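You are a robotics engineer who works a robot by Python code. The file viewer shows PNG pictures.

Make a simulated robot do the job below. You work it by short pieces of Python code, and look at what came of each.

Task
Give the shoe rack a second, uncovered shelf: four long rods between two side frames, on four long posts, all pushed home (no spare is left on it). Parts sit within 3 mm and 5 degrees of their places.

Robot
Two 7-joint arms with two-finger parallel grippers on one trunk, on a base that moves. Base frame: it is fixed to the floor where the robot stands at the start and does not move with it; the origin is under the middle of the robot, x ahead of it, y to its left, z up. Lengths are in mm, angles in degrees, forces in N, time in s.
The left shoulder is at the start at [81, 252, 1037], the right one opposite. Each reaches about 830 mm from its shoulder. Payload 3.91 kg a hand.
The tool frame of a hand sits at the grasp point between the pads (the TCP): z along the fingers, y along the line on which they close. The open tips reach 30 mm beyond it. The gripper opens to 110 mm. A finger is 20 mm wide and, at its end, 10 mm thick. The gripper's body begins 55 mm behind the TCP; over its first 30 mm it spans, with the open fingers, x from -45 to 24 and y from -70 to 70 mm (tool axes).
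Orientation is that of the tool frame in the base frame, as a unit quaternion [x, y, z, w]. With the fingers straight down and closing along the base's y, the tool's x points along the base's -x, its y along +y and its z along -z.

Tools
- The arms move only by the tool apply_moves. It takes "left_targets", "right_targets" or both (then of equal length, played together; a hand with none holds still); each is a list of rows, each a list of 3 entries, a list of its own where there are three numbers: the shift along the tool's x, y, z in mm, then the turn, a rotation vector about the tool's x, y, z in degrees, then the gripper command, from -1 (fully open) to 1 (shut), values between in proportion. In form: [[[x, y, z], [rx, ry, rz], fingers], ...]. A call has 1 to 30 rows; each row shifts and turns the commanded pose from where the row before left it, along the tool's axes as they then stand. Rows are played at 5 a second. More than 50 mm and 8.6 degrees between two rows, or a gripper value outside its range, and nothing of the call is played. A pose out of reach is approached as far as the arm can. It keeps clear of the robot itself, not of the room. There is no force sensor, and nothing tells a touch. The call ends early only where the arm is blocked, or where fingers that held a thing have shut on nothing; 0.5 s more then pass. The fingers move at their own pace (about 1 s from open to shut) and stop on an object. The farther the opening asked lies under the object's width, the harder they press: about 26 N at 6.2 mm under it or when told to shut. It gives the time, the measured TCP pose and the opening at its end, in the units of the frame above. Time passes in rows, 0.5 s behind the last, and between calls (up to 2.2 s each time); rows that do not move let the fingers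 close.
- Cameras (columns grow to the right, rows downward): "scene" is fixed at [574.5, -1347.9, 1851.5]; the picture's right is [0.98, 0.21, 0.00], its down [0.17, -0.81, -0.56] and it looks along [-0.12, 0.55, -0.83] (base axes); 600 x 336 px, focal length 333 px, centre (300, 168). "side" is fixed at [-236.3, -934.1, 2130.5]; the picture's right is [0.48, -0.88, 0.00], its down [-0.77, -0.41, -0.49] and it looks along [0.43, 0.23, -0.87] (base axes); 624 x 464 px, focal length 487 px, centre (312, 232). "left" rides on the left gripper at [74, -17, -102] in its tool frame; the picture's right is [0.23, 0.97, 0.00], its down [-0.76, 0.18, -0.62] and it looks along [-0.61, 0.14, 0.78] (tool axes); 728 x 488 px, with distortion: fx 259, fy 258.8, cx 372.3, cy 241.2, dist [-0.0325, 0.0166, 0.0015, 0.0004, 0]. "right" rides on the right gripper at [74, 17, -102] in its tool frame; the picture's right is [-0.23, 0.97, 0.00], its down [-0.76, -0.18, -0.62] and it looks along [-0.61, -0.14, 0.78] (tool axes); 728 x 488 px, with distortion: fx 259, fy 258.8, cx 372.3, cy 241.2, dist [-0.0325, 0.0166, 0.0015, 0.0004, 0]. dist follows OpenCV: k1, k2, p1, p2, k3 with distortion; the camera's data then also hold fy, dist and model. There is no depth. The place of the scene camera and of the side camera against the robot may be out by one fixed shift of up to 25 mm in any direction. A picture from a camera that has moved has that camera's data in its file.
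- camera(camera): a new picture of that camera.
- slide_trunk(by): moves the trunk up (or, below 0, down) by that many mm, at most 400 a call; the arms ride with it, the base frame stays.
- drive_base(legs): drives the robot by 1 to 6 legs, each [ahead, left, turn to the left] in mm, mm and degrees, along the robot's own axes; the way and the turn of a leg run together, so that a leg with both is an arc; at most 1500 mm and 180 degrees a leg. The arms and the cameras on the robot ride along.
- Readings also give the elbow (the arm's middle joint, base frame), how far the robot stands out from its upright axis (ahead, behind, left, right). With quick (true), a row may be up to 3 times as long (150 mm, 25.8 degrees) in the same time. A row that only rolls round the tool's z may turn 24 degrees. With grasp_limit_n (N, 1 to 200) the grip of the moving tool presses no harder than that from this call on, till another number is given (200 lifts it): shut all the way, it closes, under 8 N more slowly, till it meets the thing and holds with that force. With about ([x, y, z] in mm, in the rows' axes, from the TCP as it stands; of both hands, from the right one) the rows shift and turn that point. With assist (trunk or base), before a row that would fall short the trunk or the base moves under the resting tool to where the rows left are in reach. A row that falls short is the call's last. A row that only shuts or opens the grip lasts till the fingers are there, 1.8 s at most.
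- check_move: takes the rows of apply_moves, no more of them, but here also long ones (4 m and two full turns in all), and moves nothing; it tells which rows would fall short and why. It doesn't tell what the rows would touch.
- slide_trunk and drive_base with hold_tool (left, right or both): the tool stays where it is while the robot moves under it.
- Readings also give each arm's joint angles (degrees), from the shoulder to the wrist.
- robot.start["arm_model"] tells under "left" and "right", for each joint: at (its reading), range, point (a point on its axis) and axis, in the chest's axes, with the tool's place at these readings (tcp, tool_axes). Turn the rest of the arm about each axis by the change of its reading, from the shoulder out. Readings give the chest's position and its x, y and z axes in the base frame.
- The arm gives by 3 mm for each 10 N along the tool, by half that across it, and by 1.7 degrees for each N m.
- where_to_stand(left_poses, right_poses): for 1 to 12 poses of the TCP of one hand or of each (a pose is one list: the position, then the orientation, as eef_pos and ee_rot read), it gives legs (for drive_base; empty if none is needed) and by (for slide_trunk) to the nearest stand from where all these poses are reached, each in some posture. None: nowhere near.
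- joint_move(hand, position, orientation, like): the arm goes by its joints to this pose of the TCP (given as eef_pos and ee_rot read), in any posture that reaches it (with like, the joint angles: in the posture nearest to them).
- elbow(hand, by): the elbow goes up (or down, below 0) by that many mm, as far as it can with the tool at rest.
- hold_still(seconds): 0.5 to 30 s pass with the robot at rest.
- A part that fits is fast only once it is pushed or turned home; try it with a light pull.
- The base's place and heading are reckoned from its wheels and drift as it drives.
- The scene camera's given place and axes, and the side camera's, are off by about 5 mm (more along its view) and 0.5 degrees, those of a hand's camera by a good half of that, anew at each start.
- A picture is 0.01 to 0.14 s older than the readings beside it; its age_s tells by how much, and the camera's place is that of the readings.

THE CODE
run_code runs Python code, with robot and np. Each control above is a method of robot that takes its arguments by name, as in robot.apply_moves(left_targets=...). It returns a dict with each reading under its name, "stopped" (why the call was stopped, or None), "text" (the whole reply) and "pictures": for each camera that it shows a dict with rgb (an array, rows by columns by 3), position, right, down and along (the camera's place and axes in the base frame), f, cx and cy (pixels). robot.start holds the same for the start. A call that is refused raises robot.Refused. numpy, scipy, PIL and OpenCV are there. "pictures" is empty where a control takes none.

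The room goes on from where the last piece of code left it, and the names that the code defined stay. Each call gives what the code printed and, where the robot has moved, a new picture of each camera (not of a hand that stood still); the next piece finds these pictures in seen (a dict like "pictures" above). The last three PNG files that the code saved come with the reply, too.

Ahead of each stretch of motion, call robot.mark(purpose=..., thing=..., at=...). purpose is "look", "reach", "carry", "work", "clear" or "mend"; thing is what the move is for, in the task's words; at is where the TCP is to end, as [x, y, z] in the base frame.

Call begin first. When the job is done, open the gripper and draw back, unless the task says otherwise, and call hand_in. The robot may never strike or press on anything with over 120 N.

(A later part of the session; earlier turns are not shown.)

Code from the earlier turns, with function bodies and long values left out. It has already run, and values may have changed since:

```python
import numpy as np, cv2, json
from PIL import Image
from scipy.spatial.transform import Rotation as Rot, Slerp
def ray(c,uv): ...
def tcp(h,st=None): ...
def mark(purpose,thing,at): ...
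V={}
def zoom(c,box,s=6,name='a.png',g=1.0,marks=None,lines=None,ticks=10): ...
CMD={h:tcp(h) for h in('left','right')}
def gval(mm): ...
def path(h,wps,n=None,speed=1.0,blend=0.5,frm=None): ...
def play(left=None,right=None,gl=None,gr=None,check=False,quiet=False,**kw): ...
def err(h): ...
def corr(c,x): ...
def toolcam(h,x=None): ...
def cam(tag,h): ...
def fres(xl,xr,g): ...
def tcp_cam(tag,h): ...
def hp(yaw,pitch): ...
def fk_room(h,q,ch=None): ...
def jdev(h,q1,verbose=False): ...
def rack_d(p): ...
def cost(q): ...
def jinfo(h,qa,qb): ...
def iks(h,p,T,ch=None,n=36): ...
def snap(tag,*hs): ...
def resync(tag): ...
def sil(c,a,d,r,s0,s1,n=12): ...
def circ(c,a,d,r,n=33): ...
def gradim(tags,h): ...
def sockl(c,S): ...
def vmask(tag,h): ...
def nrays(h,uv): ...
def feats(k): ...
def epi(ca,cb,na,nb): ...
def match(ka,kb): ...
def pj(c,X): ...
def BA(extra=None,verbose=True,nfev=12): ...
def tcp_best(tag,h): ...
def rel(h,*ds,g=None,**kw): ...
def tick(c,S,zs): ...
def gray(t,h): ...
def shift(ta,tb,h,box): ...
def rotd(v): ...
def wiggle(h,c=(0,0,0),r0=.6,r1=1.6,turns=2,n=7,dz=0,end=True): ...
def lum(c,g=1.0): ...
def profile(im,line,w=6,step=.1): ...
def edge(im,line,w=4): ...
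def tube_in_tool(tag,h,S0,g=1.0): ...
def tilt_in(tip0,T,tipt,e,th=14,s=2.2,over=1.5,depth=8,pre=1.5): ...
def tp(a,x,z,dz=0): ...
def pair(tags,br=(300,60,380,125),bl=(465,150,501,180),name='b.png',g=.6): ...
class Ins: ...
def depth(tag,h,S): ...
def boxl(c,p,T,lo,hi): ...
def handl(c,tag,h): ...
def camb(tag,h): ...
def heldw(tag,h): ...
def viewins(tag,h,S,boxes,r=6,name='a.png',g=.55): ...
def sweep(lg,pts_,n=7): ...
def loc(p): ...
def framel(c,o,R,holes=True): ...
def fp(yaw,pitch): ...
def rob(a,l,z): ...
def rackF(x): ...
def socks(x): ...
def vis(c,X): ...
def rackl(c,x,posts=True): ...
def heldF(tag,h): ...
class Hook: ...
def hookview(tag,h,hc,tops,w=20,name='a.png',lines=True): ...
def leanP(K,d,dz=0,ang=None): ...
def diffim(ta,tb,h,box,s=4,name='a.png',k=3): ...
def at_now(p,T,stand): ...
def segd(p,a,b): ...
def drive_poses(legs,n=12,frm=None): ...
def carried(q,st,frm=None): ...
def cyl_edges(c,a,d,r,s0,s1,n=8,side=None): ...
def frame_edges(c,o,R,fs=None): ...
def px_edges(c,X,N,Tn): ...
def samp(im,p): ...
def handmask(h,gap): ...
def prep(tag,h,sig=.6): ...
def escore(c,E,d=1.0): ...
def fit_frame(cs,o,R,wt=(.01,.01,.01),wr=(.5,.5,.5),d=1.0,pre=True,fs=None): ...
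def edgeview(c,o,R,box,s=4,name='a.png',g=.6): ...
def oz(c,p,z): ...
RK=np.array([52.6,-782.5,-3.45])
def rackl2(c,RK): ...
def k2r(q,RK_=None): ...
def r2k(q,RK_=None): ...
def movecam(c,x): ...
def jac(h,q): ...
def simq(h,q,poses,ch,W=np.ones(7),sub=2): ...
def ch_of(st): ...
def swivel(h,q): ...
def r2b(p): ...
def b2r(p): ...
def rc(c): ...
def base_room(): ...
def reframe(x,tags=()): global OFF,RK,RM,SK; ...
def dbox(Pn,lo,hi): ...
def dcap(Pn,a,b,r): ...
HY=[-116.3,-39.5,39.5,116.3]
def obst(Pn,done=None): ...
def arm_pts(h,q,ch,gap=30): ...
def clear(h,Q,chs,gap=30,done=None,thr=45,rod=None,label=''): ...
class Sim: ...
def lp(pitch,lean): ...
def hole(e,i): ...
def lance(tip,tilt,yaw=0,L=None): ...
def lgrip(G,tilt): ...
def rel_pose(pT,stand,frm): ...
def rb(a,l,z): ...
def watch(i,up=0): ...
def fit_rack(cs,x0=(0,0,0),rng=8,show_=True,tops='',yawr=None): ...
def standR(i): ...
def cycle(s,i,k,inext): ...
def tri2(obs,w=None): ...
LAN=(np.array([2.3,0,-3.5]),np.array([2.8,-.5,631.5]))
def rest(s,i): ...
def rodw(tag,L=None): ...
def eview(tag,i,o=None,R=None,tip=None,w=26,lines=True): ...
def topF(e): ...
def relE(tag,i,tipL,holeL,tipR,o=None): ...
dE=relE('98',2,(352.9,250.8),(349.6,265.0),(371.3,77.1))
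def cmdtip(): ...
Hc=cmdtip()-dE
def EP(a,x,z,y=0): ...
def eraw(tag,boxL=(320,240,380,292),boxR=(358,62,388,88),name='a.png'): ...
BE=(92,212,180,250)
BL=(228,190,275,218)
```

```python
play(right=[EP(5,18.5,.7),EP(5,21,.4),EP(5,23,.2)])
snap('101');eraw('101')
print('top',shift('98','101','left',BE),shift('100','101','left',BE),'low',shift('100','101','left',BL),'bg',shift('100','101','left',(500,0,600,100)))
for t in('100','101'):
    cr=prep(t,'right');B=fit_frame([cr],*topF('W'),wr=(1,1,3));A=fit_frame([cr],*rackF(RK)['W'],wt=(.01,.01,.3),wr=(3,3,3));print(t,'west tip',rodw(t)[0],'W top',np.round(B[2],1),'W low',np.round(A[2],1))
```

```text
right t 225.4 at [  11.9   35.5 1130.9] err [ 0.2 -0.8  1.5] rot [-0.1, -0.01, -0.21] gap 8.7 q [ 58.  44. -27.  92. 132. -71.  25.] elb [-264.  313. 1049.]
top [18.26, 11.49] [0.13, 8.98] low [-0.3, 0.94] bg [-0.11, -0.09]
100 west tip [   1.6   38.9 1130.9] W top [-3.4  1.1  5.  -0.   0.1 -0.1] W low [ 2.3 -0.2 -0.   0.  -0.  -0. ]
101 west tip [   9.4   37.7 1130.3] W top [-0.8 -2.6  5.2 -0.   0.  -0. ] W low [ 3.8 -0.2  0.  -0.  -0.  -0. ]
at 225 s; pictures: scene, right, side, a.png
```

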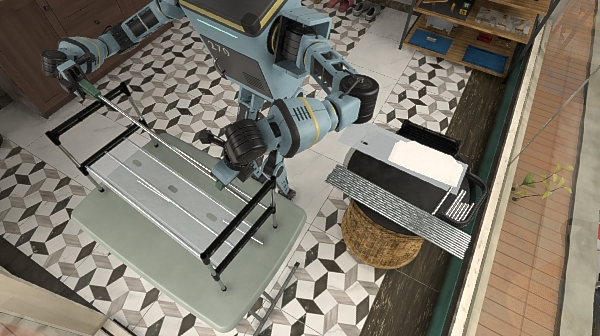

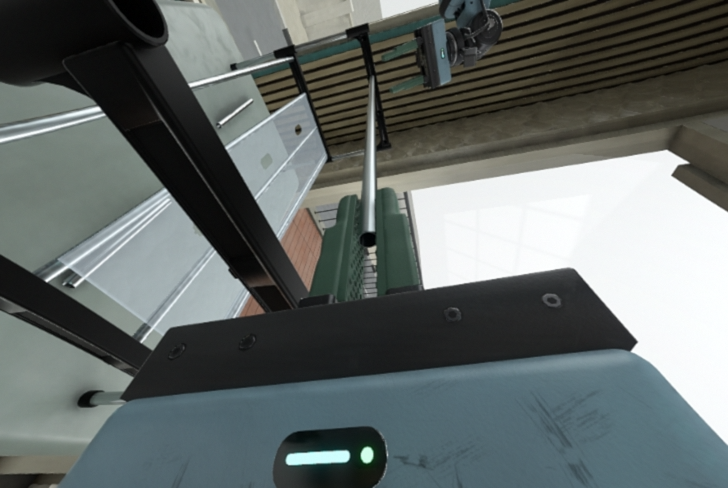

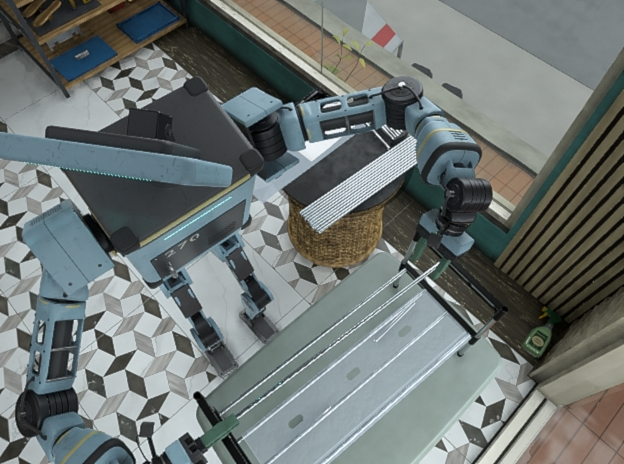

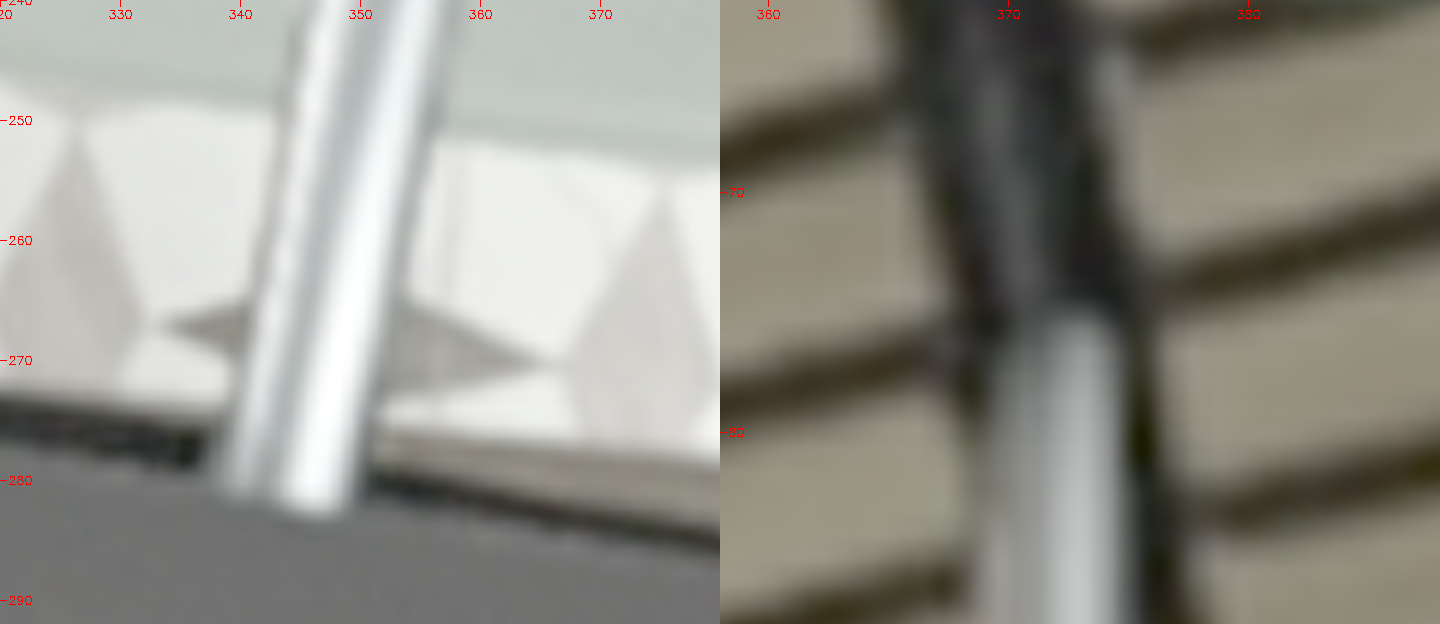

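```python
cr=camb('101','right');cl=camb('101','left')
zoom(cr,(0,0,440,330),3,'a.png',.5,lines=rackl2(cr,RK),ticks=50)
Image.fromarray(np.vstack([zoom(camb(t,'left'),(80,170,440,290),4,None,.6,ticks=50) for t in('98','100','101')])).save('b.png')
```

```text
at 225 s; pictures: a.png, b.png
```

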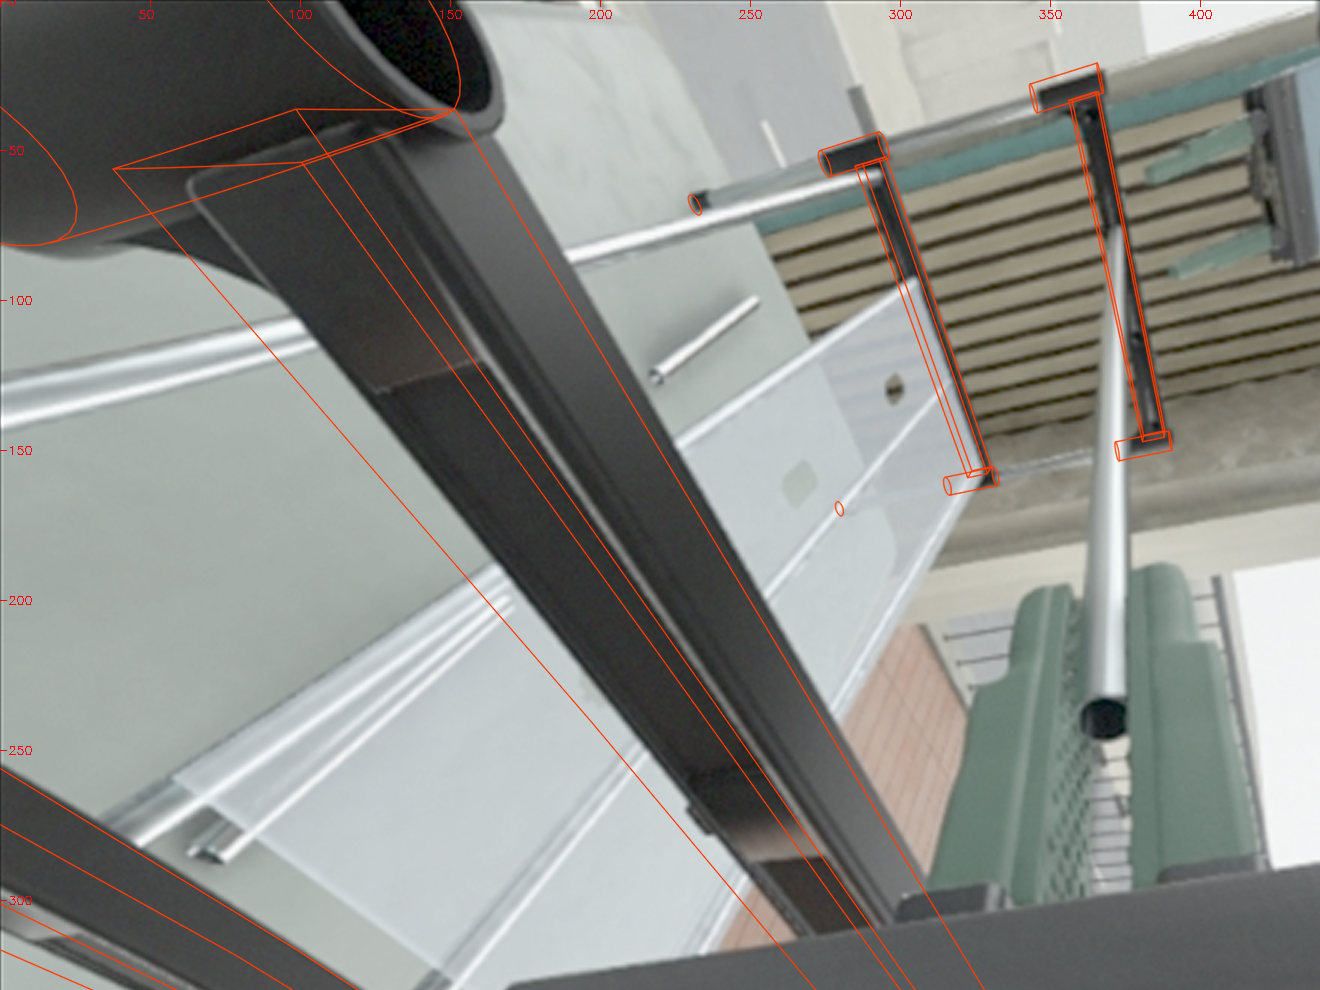

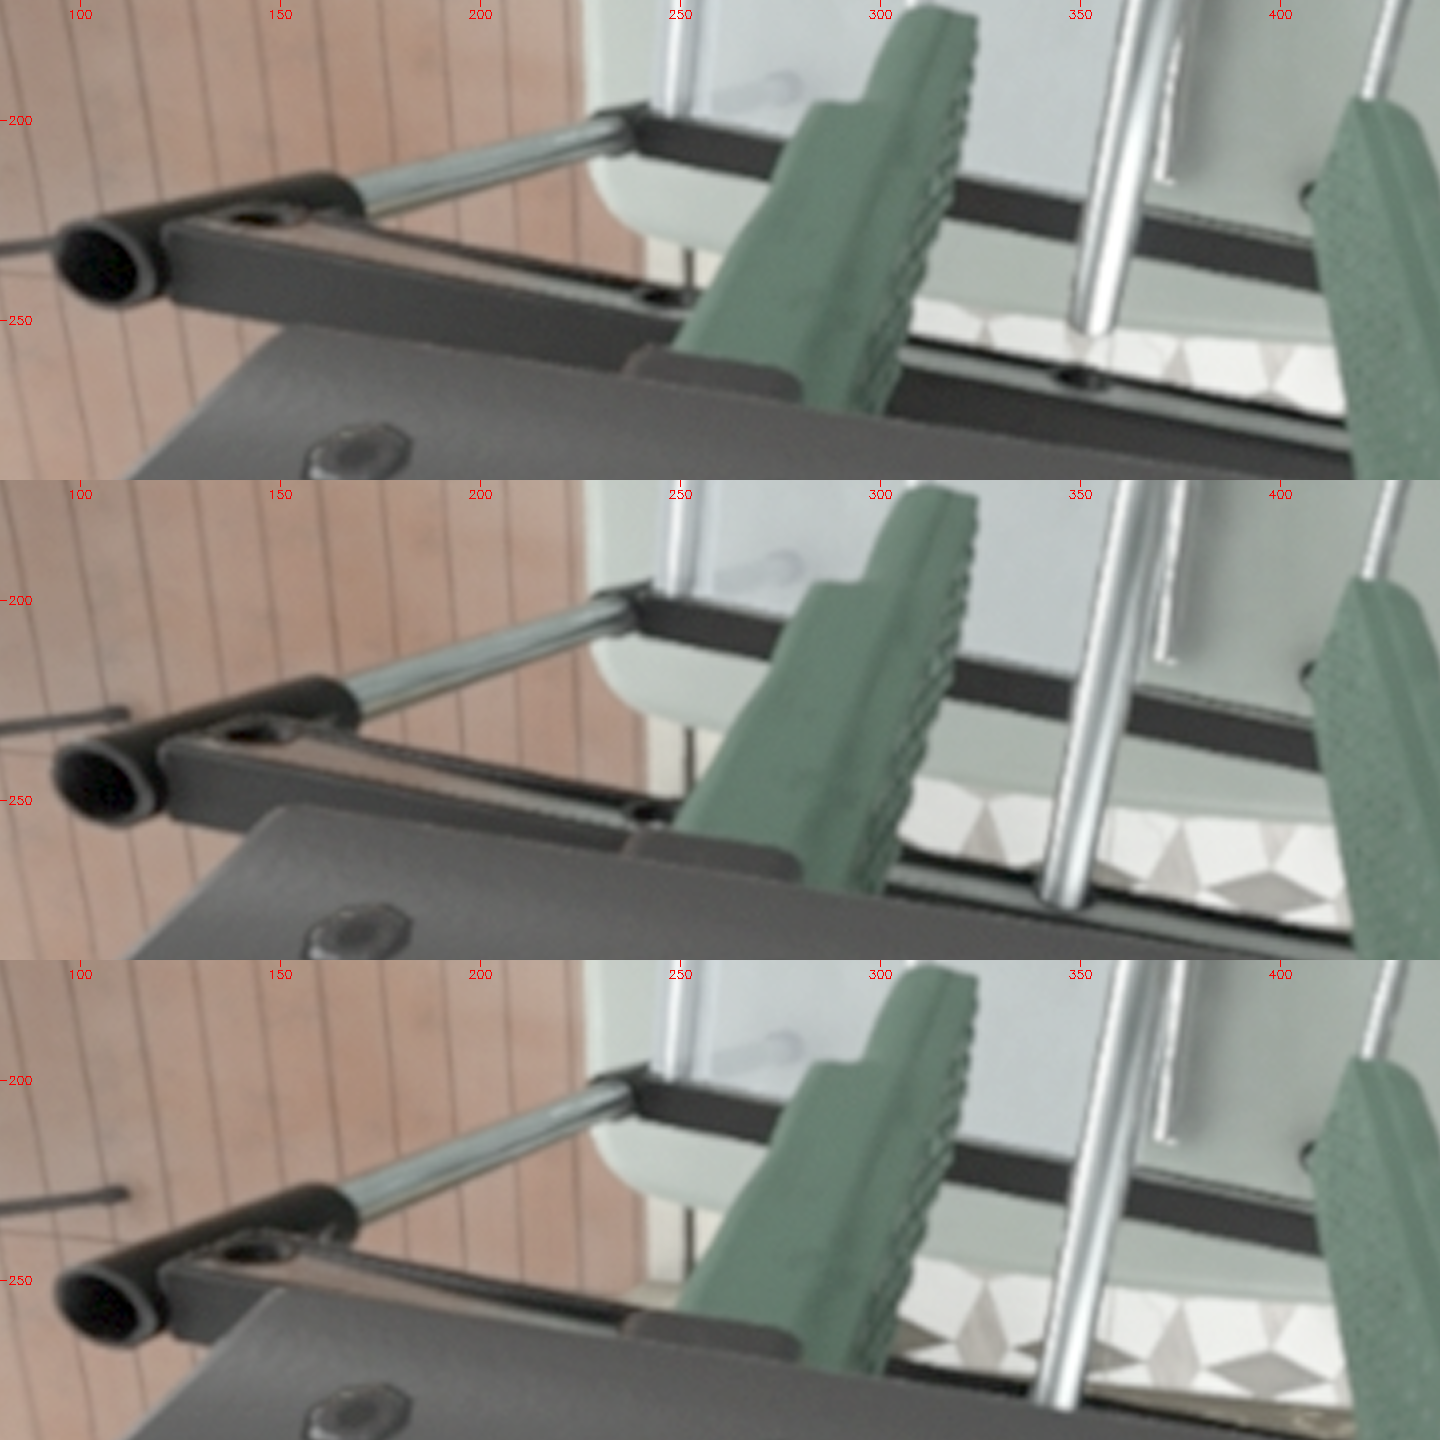

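```python
def grid_frame(cs,o,R,rx=(-14,15,2),ry=(-4,5,2),rz=(0,1,1),d=2.5):
    Es=[(c,frame_edges(c,o,R)) for c in cs]
    return o+max((sum(escore(c,(E[0]+[a,b,z],E[1],E[2]),d) for c,E in Es),(a,b,z)) for a in np.arange(*rx) for b in np.arange(*ry) for z in np.arange(*rz))[1]
ims=[]
for t in('97','98','99','100','101'):
    cr=prep(t,'right');o,R=topF('W');B=fit_frame([cr],grid_frame([cr],o,R),R,wt=(.002,.01,.1),wr=(.3,1,3));o2,_=rackF(RK)['W'];A=fit_frame([cr],grid_frame([cr],o2,R,(-6,7,2)),R,wt=(.01,.01,.3),wr=(3,3,3));print(t,'W top',B[0]-o,np.round(B[2][3:],1),'W low',A[0]-o2)
    if t in('97','100'): ims.append(edgeview(cr,o,R,(0,0,320,340),2.2,None,.5))
Image.fromarray(np.hstack(ims)).save('a.png')
```

```text
97 W top [ 0.2 -0.1  0.6] [-0.9  0.3  0. ] W low [0.5 0.7 0.3]
98 W top [ 0.3 -1.5  2.2] [-1.1  0.3  0. ] W low [1.  0.7 0.2]
99 W top [-0.3 -5.3  1.5] [-1.3  0.2  0. ] W low [-0.3  0.3  0.2]
100 W top [-0.3 -1.4  1.9] [-0.3  0.2  0. ] W low [ 2.4  1.1 -0. ]
101 W top [ 3.  -2.8  0.9] [-0.1  0.1  0. ] W low [ 1.7 -2.3 -0. ]
at 225 s; pictures: a.png
```

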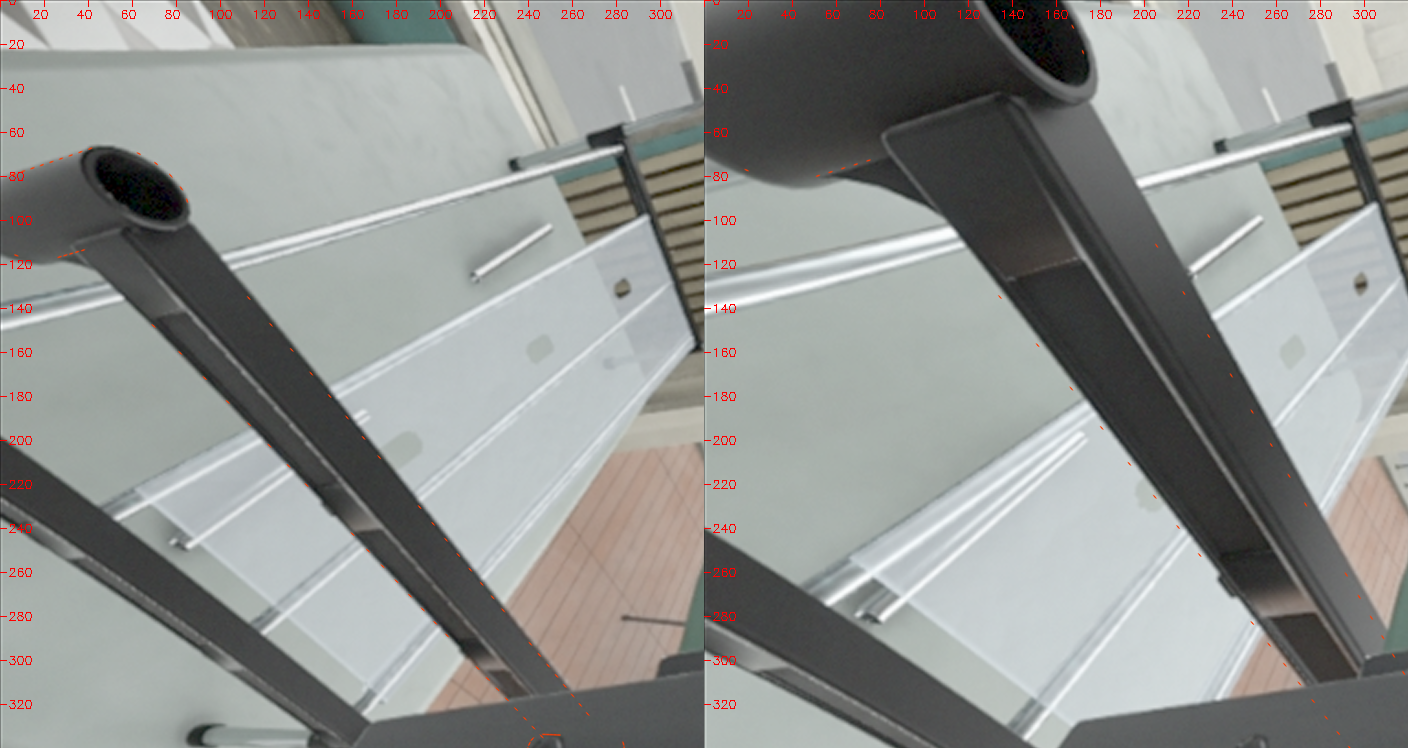

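```python
def tcp_best(tag,h):
    p1,T1_=tcp_cam(tag,h);p2,T2_=tcp(h,V[tag]['st'])
    if np.linalg.norm(p1-p2)>1.8: return p1,T1_
    return (p1+p2)/2,Rot.from_matrix([T1_,T2_]).mean().as_matrix()
for t in('98','99','100','101'): print(t,[np.round(tcp_cam(t,h)[0]-V[t]['cmd'][h][0],1) for h in('left','right')])
a,b=rodw('101');d=hole('E',2)+[23,0,.5]-a;d/=np.linalg.norm(d);lg=lgrip(a+80*d,5);print(a,d,lg[0])
mark('reach','first long rod, near its west end',lg[0])
ps=path('left',[(lg[0]+[35,0,30],lg[1]),lg],speed=.7)
s=Sim();s.move('left',None,poses=ps)
play(left=ps,gl=gval(34))
snap('102');cl=camb('102','left');cr=camb('102','right');a,b=rodw('102')
zoom(cl,(200,0,560,280),4,'a.png',.5,lines=sil(cl,a,d,4.5,0,200)+[circ(cl,a,d,4.5)]+framel(cl,*topF('W')),ticks=20);
```

```text
98 [array([-3.5, -0.4,  3.3]), array([1.8, 0.6, 0.1])]
99 [array([-3.3, -0.4,  3.8]), array([ 1.2, -0.2, -0.2])]
100 [array([-3.1, -0.4,  3.8]), array([ 0.8, -0.2,  0.5])]
101 [array([-3.2, -0.4,  3.7]), array([ 2.2, -0.9, -0.2])]
[  10.4   37.7 1129.5] [ 1.   0.  -0.1] [ 105.4   39.6 1135.4]
 left 17 q [117, 17, -97, 89, -63, 38, -31] sw 107 lim [] min|q6| 38 dq 4 {}
left t 229.3 at [ 102.1   38.1 1134.6] err [-3.3 -1.6 -0.8] rot [0.08, -0.07, 0.08] gap 34.3 q [117.  16. -98.  87. -62.  38. -32.] elb [ 527.  187. 1271.]
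at 229 s; pictures: scene, left, side, a.png
```

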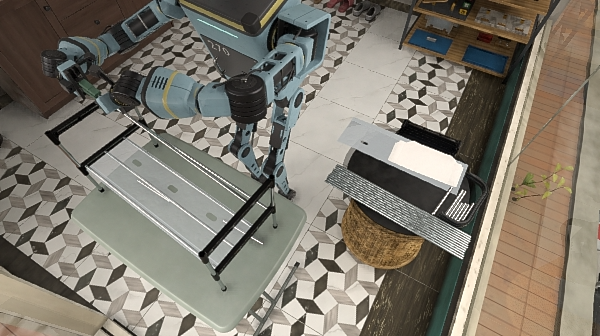

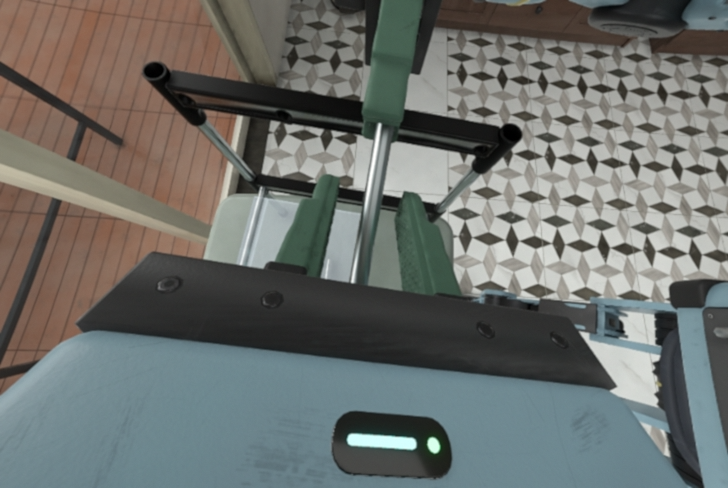

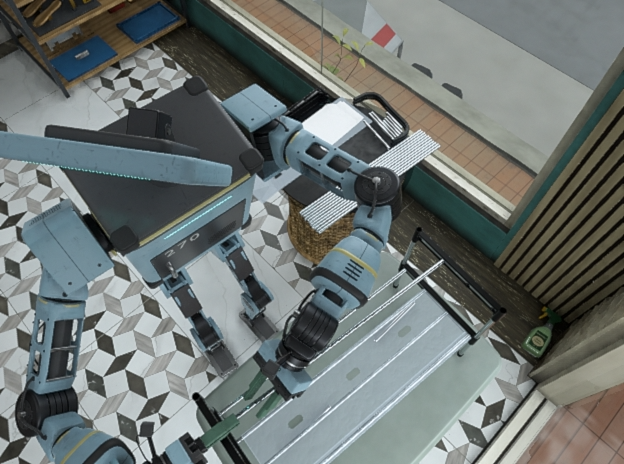

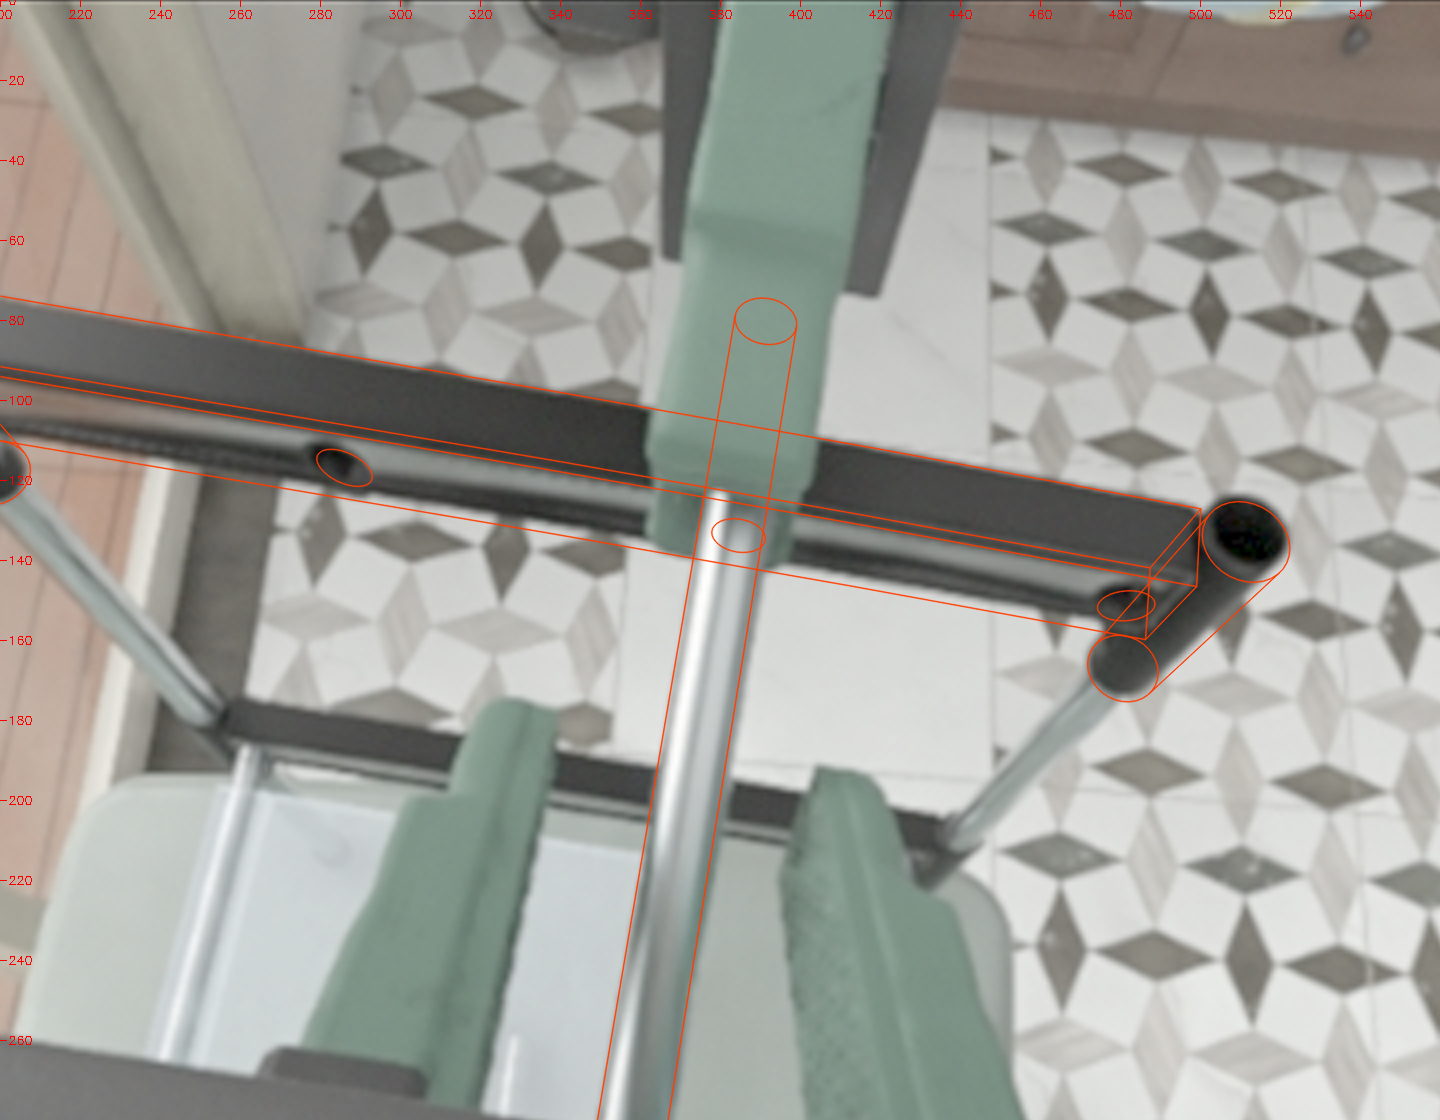

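```python
p,T=tcp_best('102','left');q=T.T@(a+80*d-p);print('rod in left tool',q,T.T@d)
pl,Tl=CMD['left'];play(left=[(pl+Tl[:,1]*q[1],Tl)],gl=gval(20),quiet=True);play(left=[CMD['left']],gl=1)
pr,Tr=CMD['right'];T=fp(0,0);bar=np.array([-26.5,0,1076.])
mark('reach','west side frame, by its bar',bar)
ps=[(pr,Tr)]+path('right',[(pr-Tr[:,2]*80,fp(0,3)),(bar-[38,0,0],T),(bar,T)],speed=.45,blend=.3)
s=Sim();s.move('right',None,poses=ps,gap=36)
gs=[gval(22) if p_[0]>-50 and k<8 else gval(38) for k,(p_,_) in enumerate(ps)]
for (p_,_),g_ in zip(ps,gs): print(np.round(p_),round((1-g_)*55))
```

```text
rod in left tool [-1.5  0.9 17.1] [-0.7  0.  -0.7]
left t 230.5 at [ 102.3   39.7 1134.8] err [-3.1 -0.8 -0.5] rot [0.02, -0.07, 0.23] gap 8.2 q [117.  16. -98.  88. -62.  37. -32.] elb [ 526.  192. 1272.]
 right 12 q [58, 39, -26, 73, 135, -81, 12] sw 42 lim [] min|q6| 72 dq 4 {'W:finger': (5, 11), 'W:body': (36, 0)}
[  12.   36. 1129.] 22
[   2.   36. 1130.] 22
[ -17.   36. 1132.] 22
[ -35.   36. 1133.] 22
[ -53.   36. 1135.] 38
[ -65.   32. 1129.] 38
[ -67.   24. 1116.] 38
[ -66.   14. 1100.] 38
[ -65.    5. 1084.] 38
[ -55.    0. 1076.] 38
[ -36.    0. 1076.] 38
[ -26.    0. 1076.] 38
at 231 s; pictures: scene, left, side
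```

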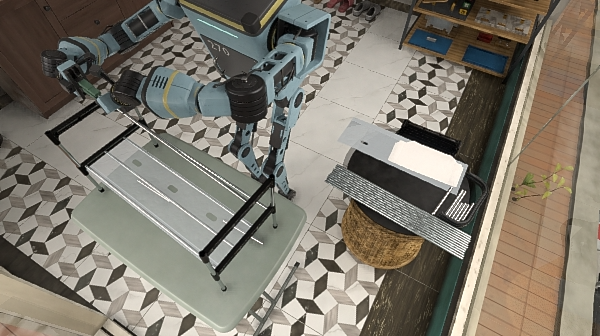

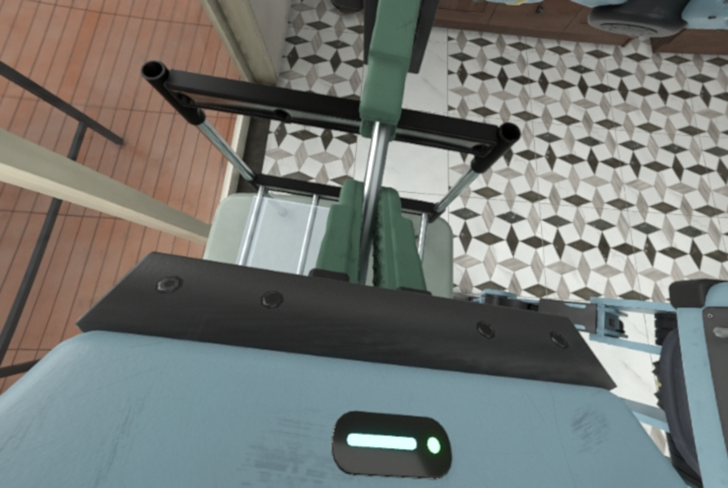

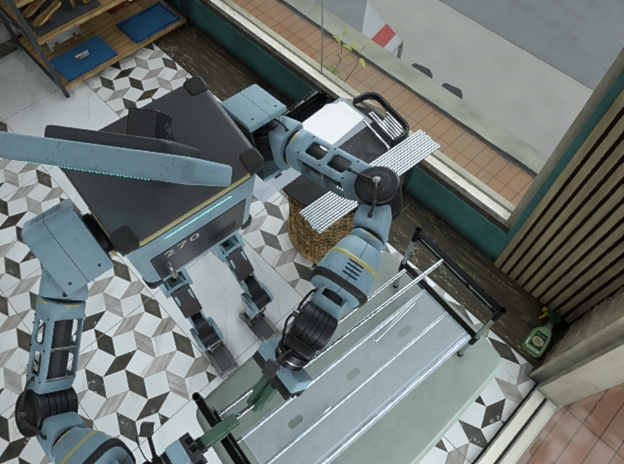

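```python
ps=ps[:9]+[(np.array([-60,1,1077.]),T),(np.array([-48,0,1076.]),T),(np.array([-34,0,1076.]),T),ps[-1]];gs=[gval(22)]*5+[gval(42)]*(len(ps)-5)
play(right=ps,gr=gs)
snap('103');cl=prep('103','left');cr=prep('103','right');o,R=topF('W');B=fit_frame([cl],grid_frame([cl],o,R),R,wt=(.002,.002,.02),wr=(.3,.5,3));print('W top by left',B[0],np.round(B[2][3:],1))
Br=fit_frame([cr],o+[1,0,0],R,wt=(.3,.3,.002),wr=(3,3,1));print('by right',Br[0],np.round(Br[2][3:],1),'tcp',tcp_best('103','right')[0])
edgeview(cl,B[0],B[1],(130,20,540,200),3.5,'a.png',.5);edgeview(cr,Br[0],Br[1],(260,0,480,300),3,'b.png',.6);
```

```text
right t 233.8 at [ -22.6   -0.9 1077. ] err [ 3.9 -0.9  1. ] rot [-0.07, 0.04, -0.07] gap 41.9 q [ 58.  39. -26.  74. 135. -81.  12.] elb [-243.  305. 1033.]
W top by left [  -0.1   -1.2 1076.3] [ 0.4  0.1 -0.1]
by right [   1.8    0.3 1076. ] [ 0.1  0.3 -0. ] tcp [ -23.4   -0.6 1076.8]
at 234 s; pictures: scene, right, side, a.png, b.png
```

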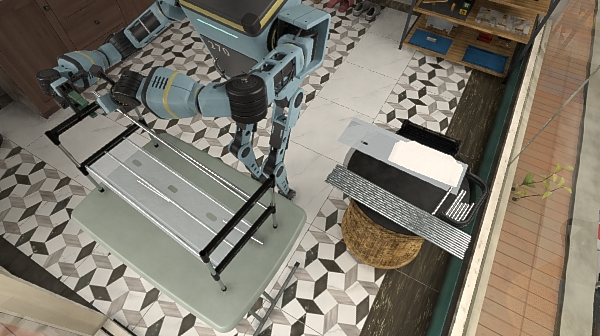

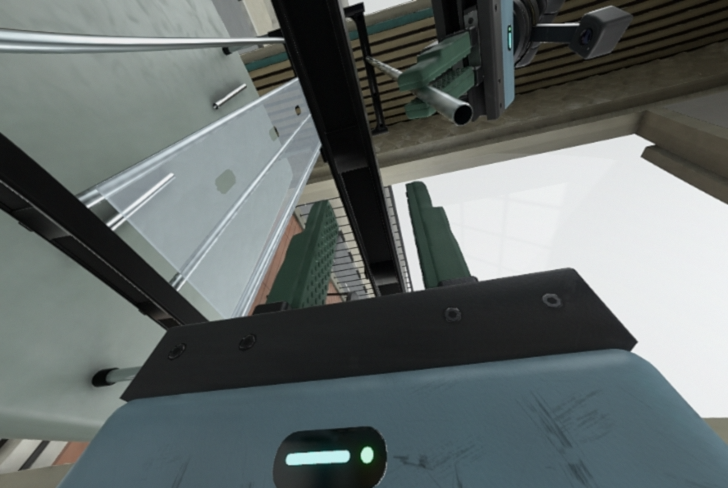

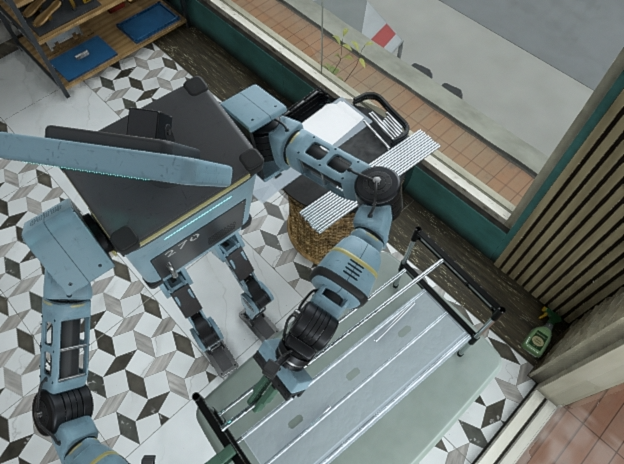

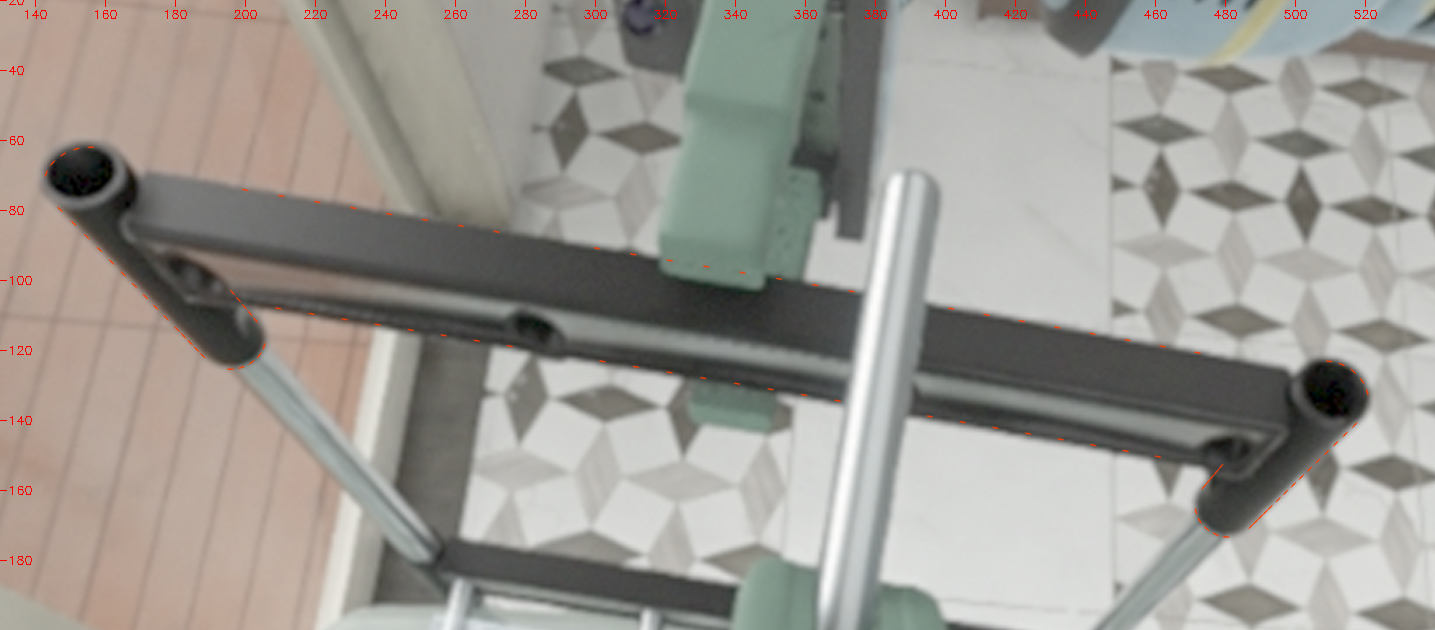

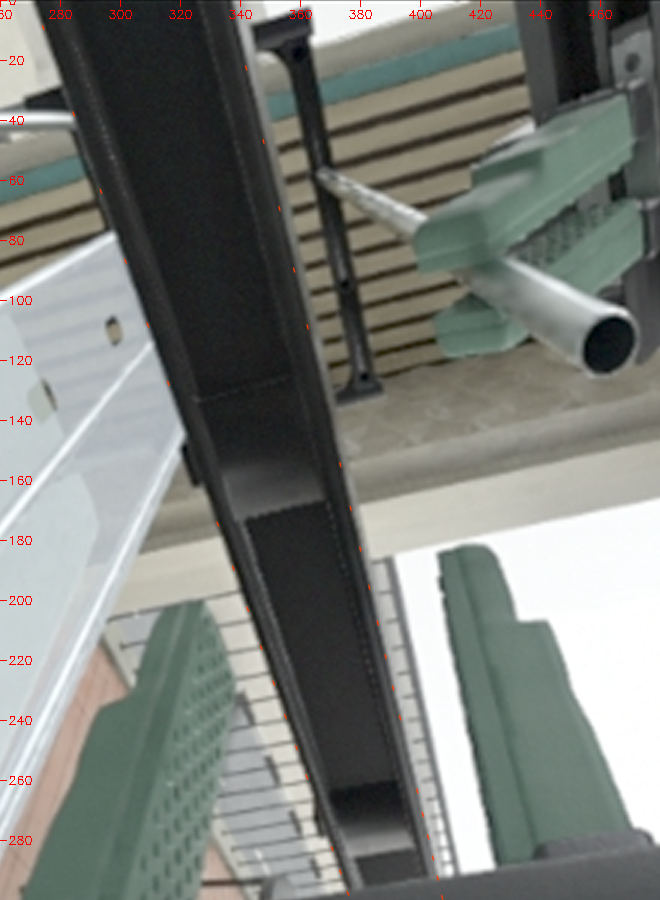

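```python
tw,e_=tri2([(cl,(390.8,74.3)),(cr,(463,114.5))]);p,T=tcp_best('103','left');LT=T.T@(tw-p);print('tip',tw,e_,'in left tool',LT,'hole',B[0]+B[1]@[-HY[2],0,-8])
play(right=[CMD['right']],gr=1)
BAR0=CMD['right']
def barP(d,tilt,yaw=0,dz=0):
    "held west frame moved d mm outward and tilted outward, about the bar between the pads"
    p,T=BAR0;c_=p+T[:,2]*24;Tn=rotd([0,0,yaw])@rotd([0,-tilt,0])@T;return (c_+[-d,0,dz]-Tn[:,2]*24,Tn)
L0=CMD['left'];tipc0=L0[0]+L0[1]@LT;dL=tw-tipc0
def WP(tip,tilt): 
    "left pose with the west tip at this (seen) place"
    Tn=rotd([0,tilt-5,0])@L0[1];return (np.array(tip,float)-dL-Tn@LT,Tn)
def wp(x,y,z): return WP([x,y,ZW+z],np.degrees(z/632.))
ZW=1076.5;x0=tw[0]-2.4
mark('work','first long rod into the west side frame',wp(x0-12,tw[1],0)[0])
zs=[50,44,37,30,24,20,18]
play(left=[wp(x0+z*z/1264,tw[1],z) for z in zs],right=[barP(6*t,4*t,dz=.4*t) for t in(.15,.35,.55,.75,.9,1,1)])
snap('104')
def wview(tag,name='a.png',g=.45,boxL=(345,55,425,135),boxR=(340,90,420,170),ll=None,lr=None):
    Image.fromarray(np.hstack([zoom(V[tag]['left'],boxL,720/(boxL[2]-boxL[0]),None,g,lines=ll),zoom(V[tag]['right'],boxR,720/(boxR[2]-boxR[0]),None,.6,lines=lr)])).save(name)
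wview('104')
```

```text
tip [   7.9   37.1 1130.5] [0.17, 0.17] in left tool [57.6 -0.  76.5] hole [   7.8   38.3 1076.4]
right t 234.3 at [ -24.2   -0.7 1075.7] err [ 2.3 -0.7 -0.3] rot [0.07, -0.04, -0.07] gap 21.4 q [ 58.  39. -25.  74. 135. -81.  12.] elb [-243.  305. 1033.]
left t 236.1 at [ 101.8   39.3 1103.8] err [-1.  -1.2 -1.2] rot [0.12, -0.03, -0.01] gap 8.3 q [ 117.   14. -100.   87.  -65.   38.  -31.] elb [ 517.  187. 1266.]
right t 236.1 at [ -31.9    0.3 1074.8] err [0.5 0.3 0.1] rot [-0.08, -0.03, -0.04] gap 21.0 q [ 56.  38. -24.  72. 137. -82.  10.] elb [-239.  308. 1025.]
at 236 s; pictures: scene, right, left, side, a.png
```

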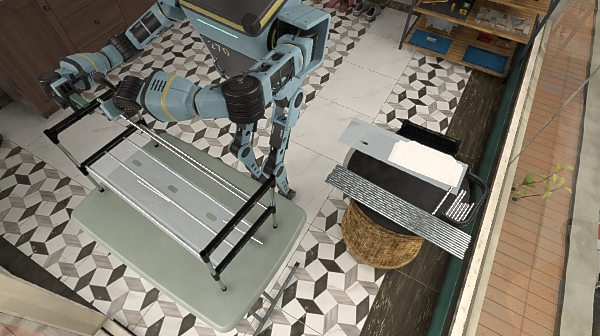

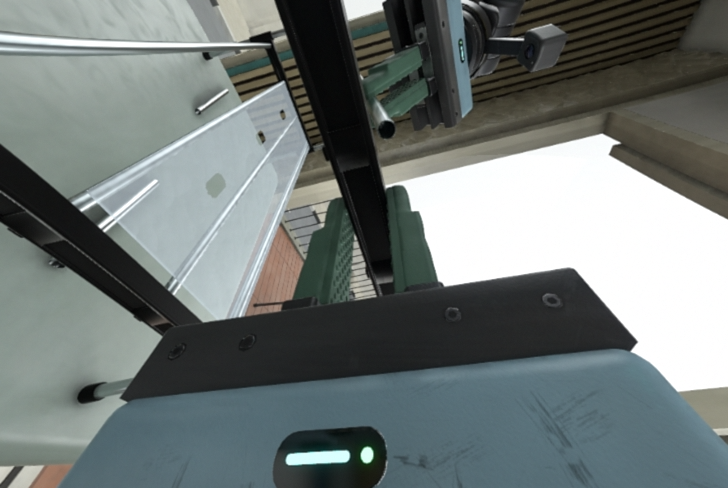

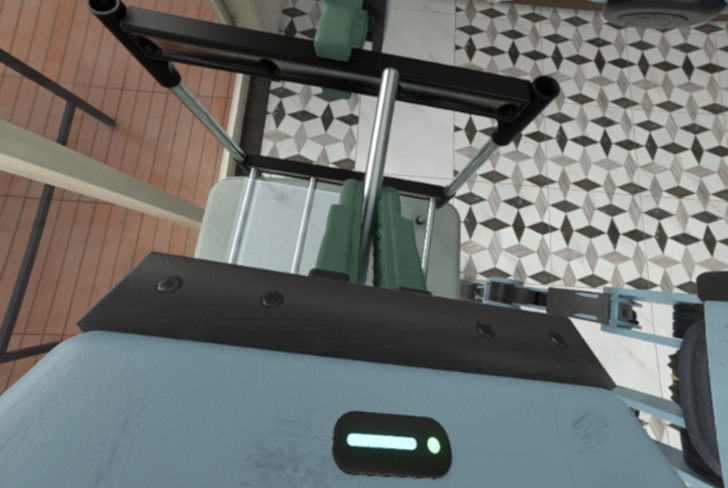

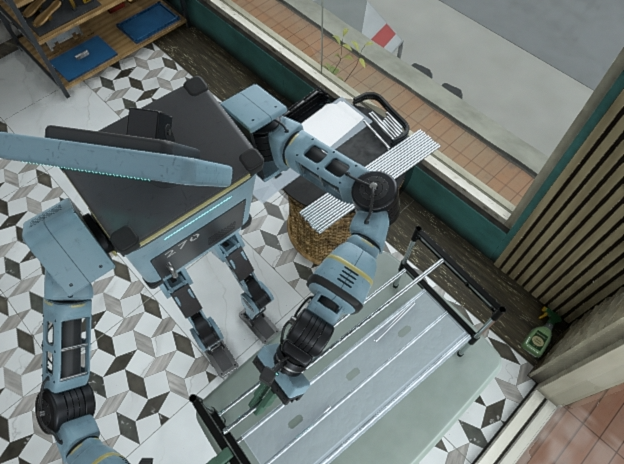

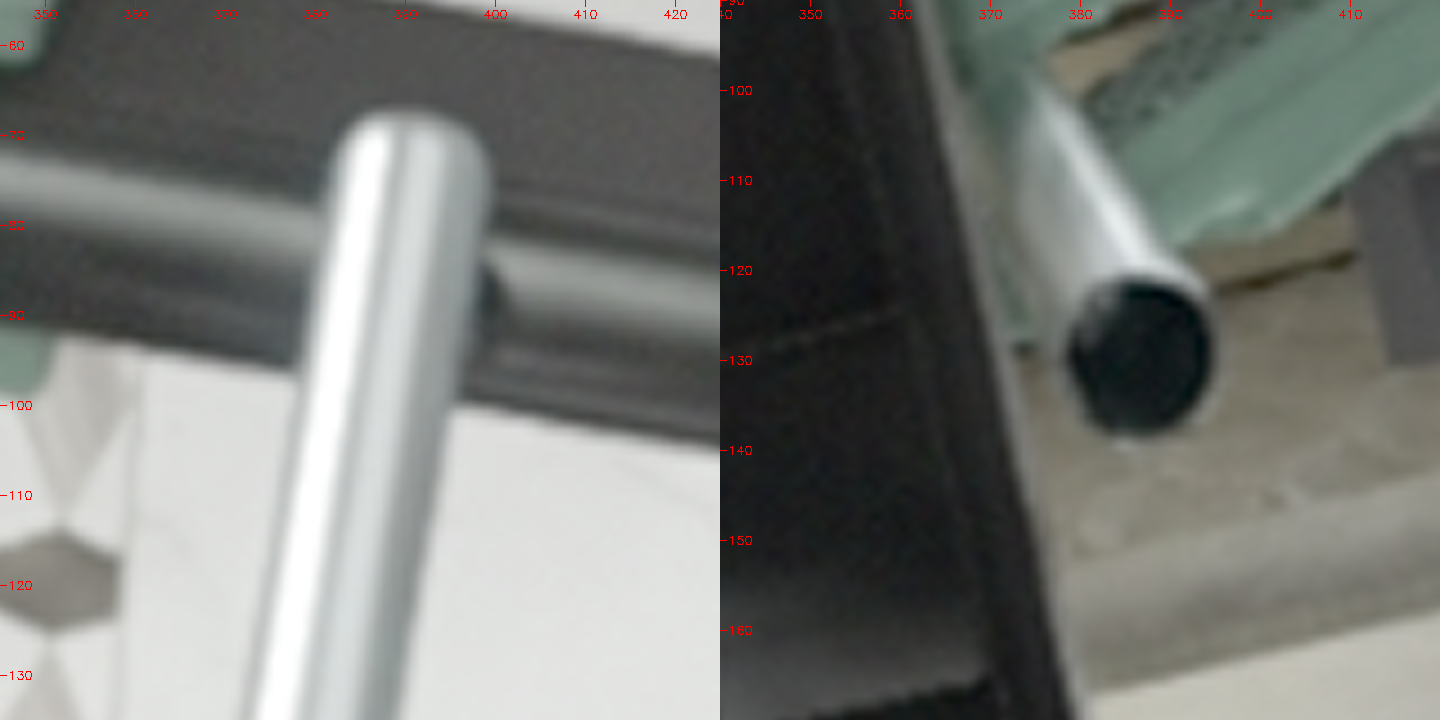

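```python
def relW(tag,i,tipL,tipR,o0,R0,ZF=-8.0):
    cl,cr=prep(tag,'left'),prep(tag,'right')
    B=fit_frame([cl],grid_frame([cl],o0,R0,(-6,7,2)),R0,wt=(.002,.002,.05),wr=(1,.5,3))
    p,T=tcp_best(tag,'right');t,e_=tri2([(cl,tipL),(cr,tipR)])
    Hl=B[0]+B[1]@[-HY[i],0,ZF];ul=pj(cl,Hl)[0];o_,d_=ray(cl,ul);n=T[:,1];H=o_+d_*((p-.3*n-o_)@n)/(d_@n)
    print('frame',B[0],np.round(B[2][3:],1),'hole px',ul,'tip',t,e_,'hole',H,'tip-hole',t-H,'tip in right tool',T.T@(t-p),'hole in right tool',T.T@(H-p))
    return t-H,B
o,R=topF('W');dW,B=relW('104',2,(390.6,73.7),(386.6,129.6),o+[-6,0,1],rotd([0,-4,0])@R)
cl=camb('104','left');ims=[]
for k in range(4):
    H=B[0]+B[1]@[-HY[k],0,-8];u,v=pj(cl,H)[0].astype(int);ims.append(zoom(cl,(u-18,v-18,u+18,v+18),10,None,.35,lines=[circ(cl,H,B[1][:,2],5)]))
    ims.append(zoom(cl,(u-18,v-18,u+18,v+18),10,None,.35))
Image.fromarray(np.vstack([np.hstack(ims[0::2]),np.hstack(ims[1::2])])).save('a.png')
```

```text
frame [  -5.9   -0.8 1076.2] [ 0.  -0.1 -0.2] hole px [390.7  89.3] tip [   9.    38.  1096.7] [0.87, 0.87] hole [   3.2   38.7 1078.2] tip-hole [ 5.7 -0.6 18.5] tip in right tool [35.9 17.7 40.4] hole in right tool [36.6 -0.3 33.4]
at 236 s; pictures: a.png
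```

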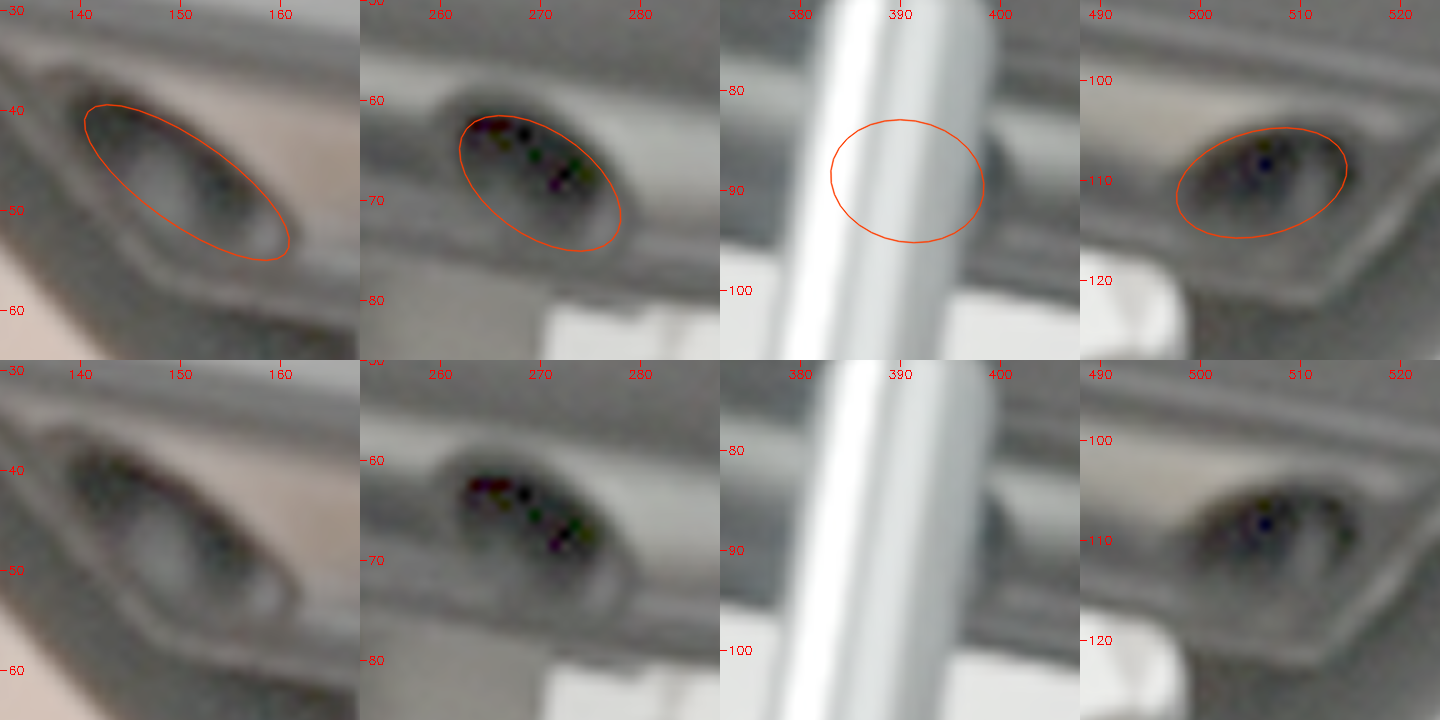

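```python
def ltip(): p,T=CMD['left'];return p+T@LT+dL
HW=ltip()-dW
def wq(x,y,z): return WP(HW+[x,y,z],np.degrees(max(z,2)/632.))
play(left=[wq(dW[0],-.3,13),wq(dW[0],0,7),wq(dW[0],0,3.5),wq(dW[0],0,2)])
snap('105');cl=prep('105','left');B=fit_frame([cl],B[0],B[1],wt=(.002,.002,.05),wr=(1,.5,3));H=B[0]+B[1]@[-HY[2],0,-7.5];print(pj(cl,H),B[0])
def wz(tag,ls=None,box=(372,52,408,88),name='a.png'):
    c=V[tag]['left'];Image.fromarray(np.hstack([zoom(c,box,20,None,.35),zoom(c,box,20,None,.8,lines=ls)])).save(name)
p,T=tcp_best('105','left');wz('105',[circ(cl,H,B[1][:,2],5),circ(cl,p+T@LT,np.array([1.,0,0]),4.5)])
```

```text
left t 237.1 at [ 101.8   40.2 1090.1] err [-0.7 -0.9 -0.8] rot [-0.13, -0.01, 0.17] gap 8.3 q [ 116.   14. -102.   87.  -66.   37.  -30.] elb [ 514.  184. 1265.]
[[392.  67.]] [  -5.7   -0.7 1076.9]
at 237 s; pictures: scene, left, side, a.png
```

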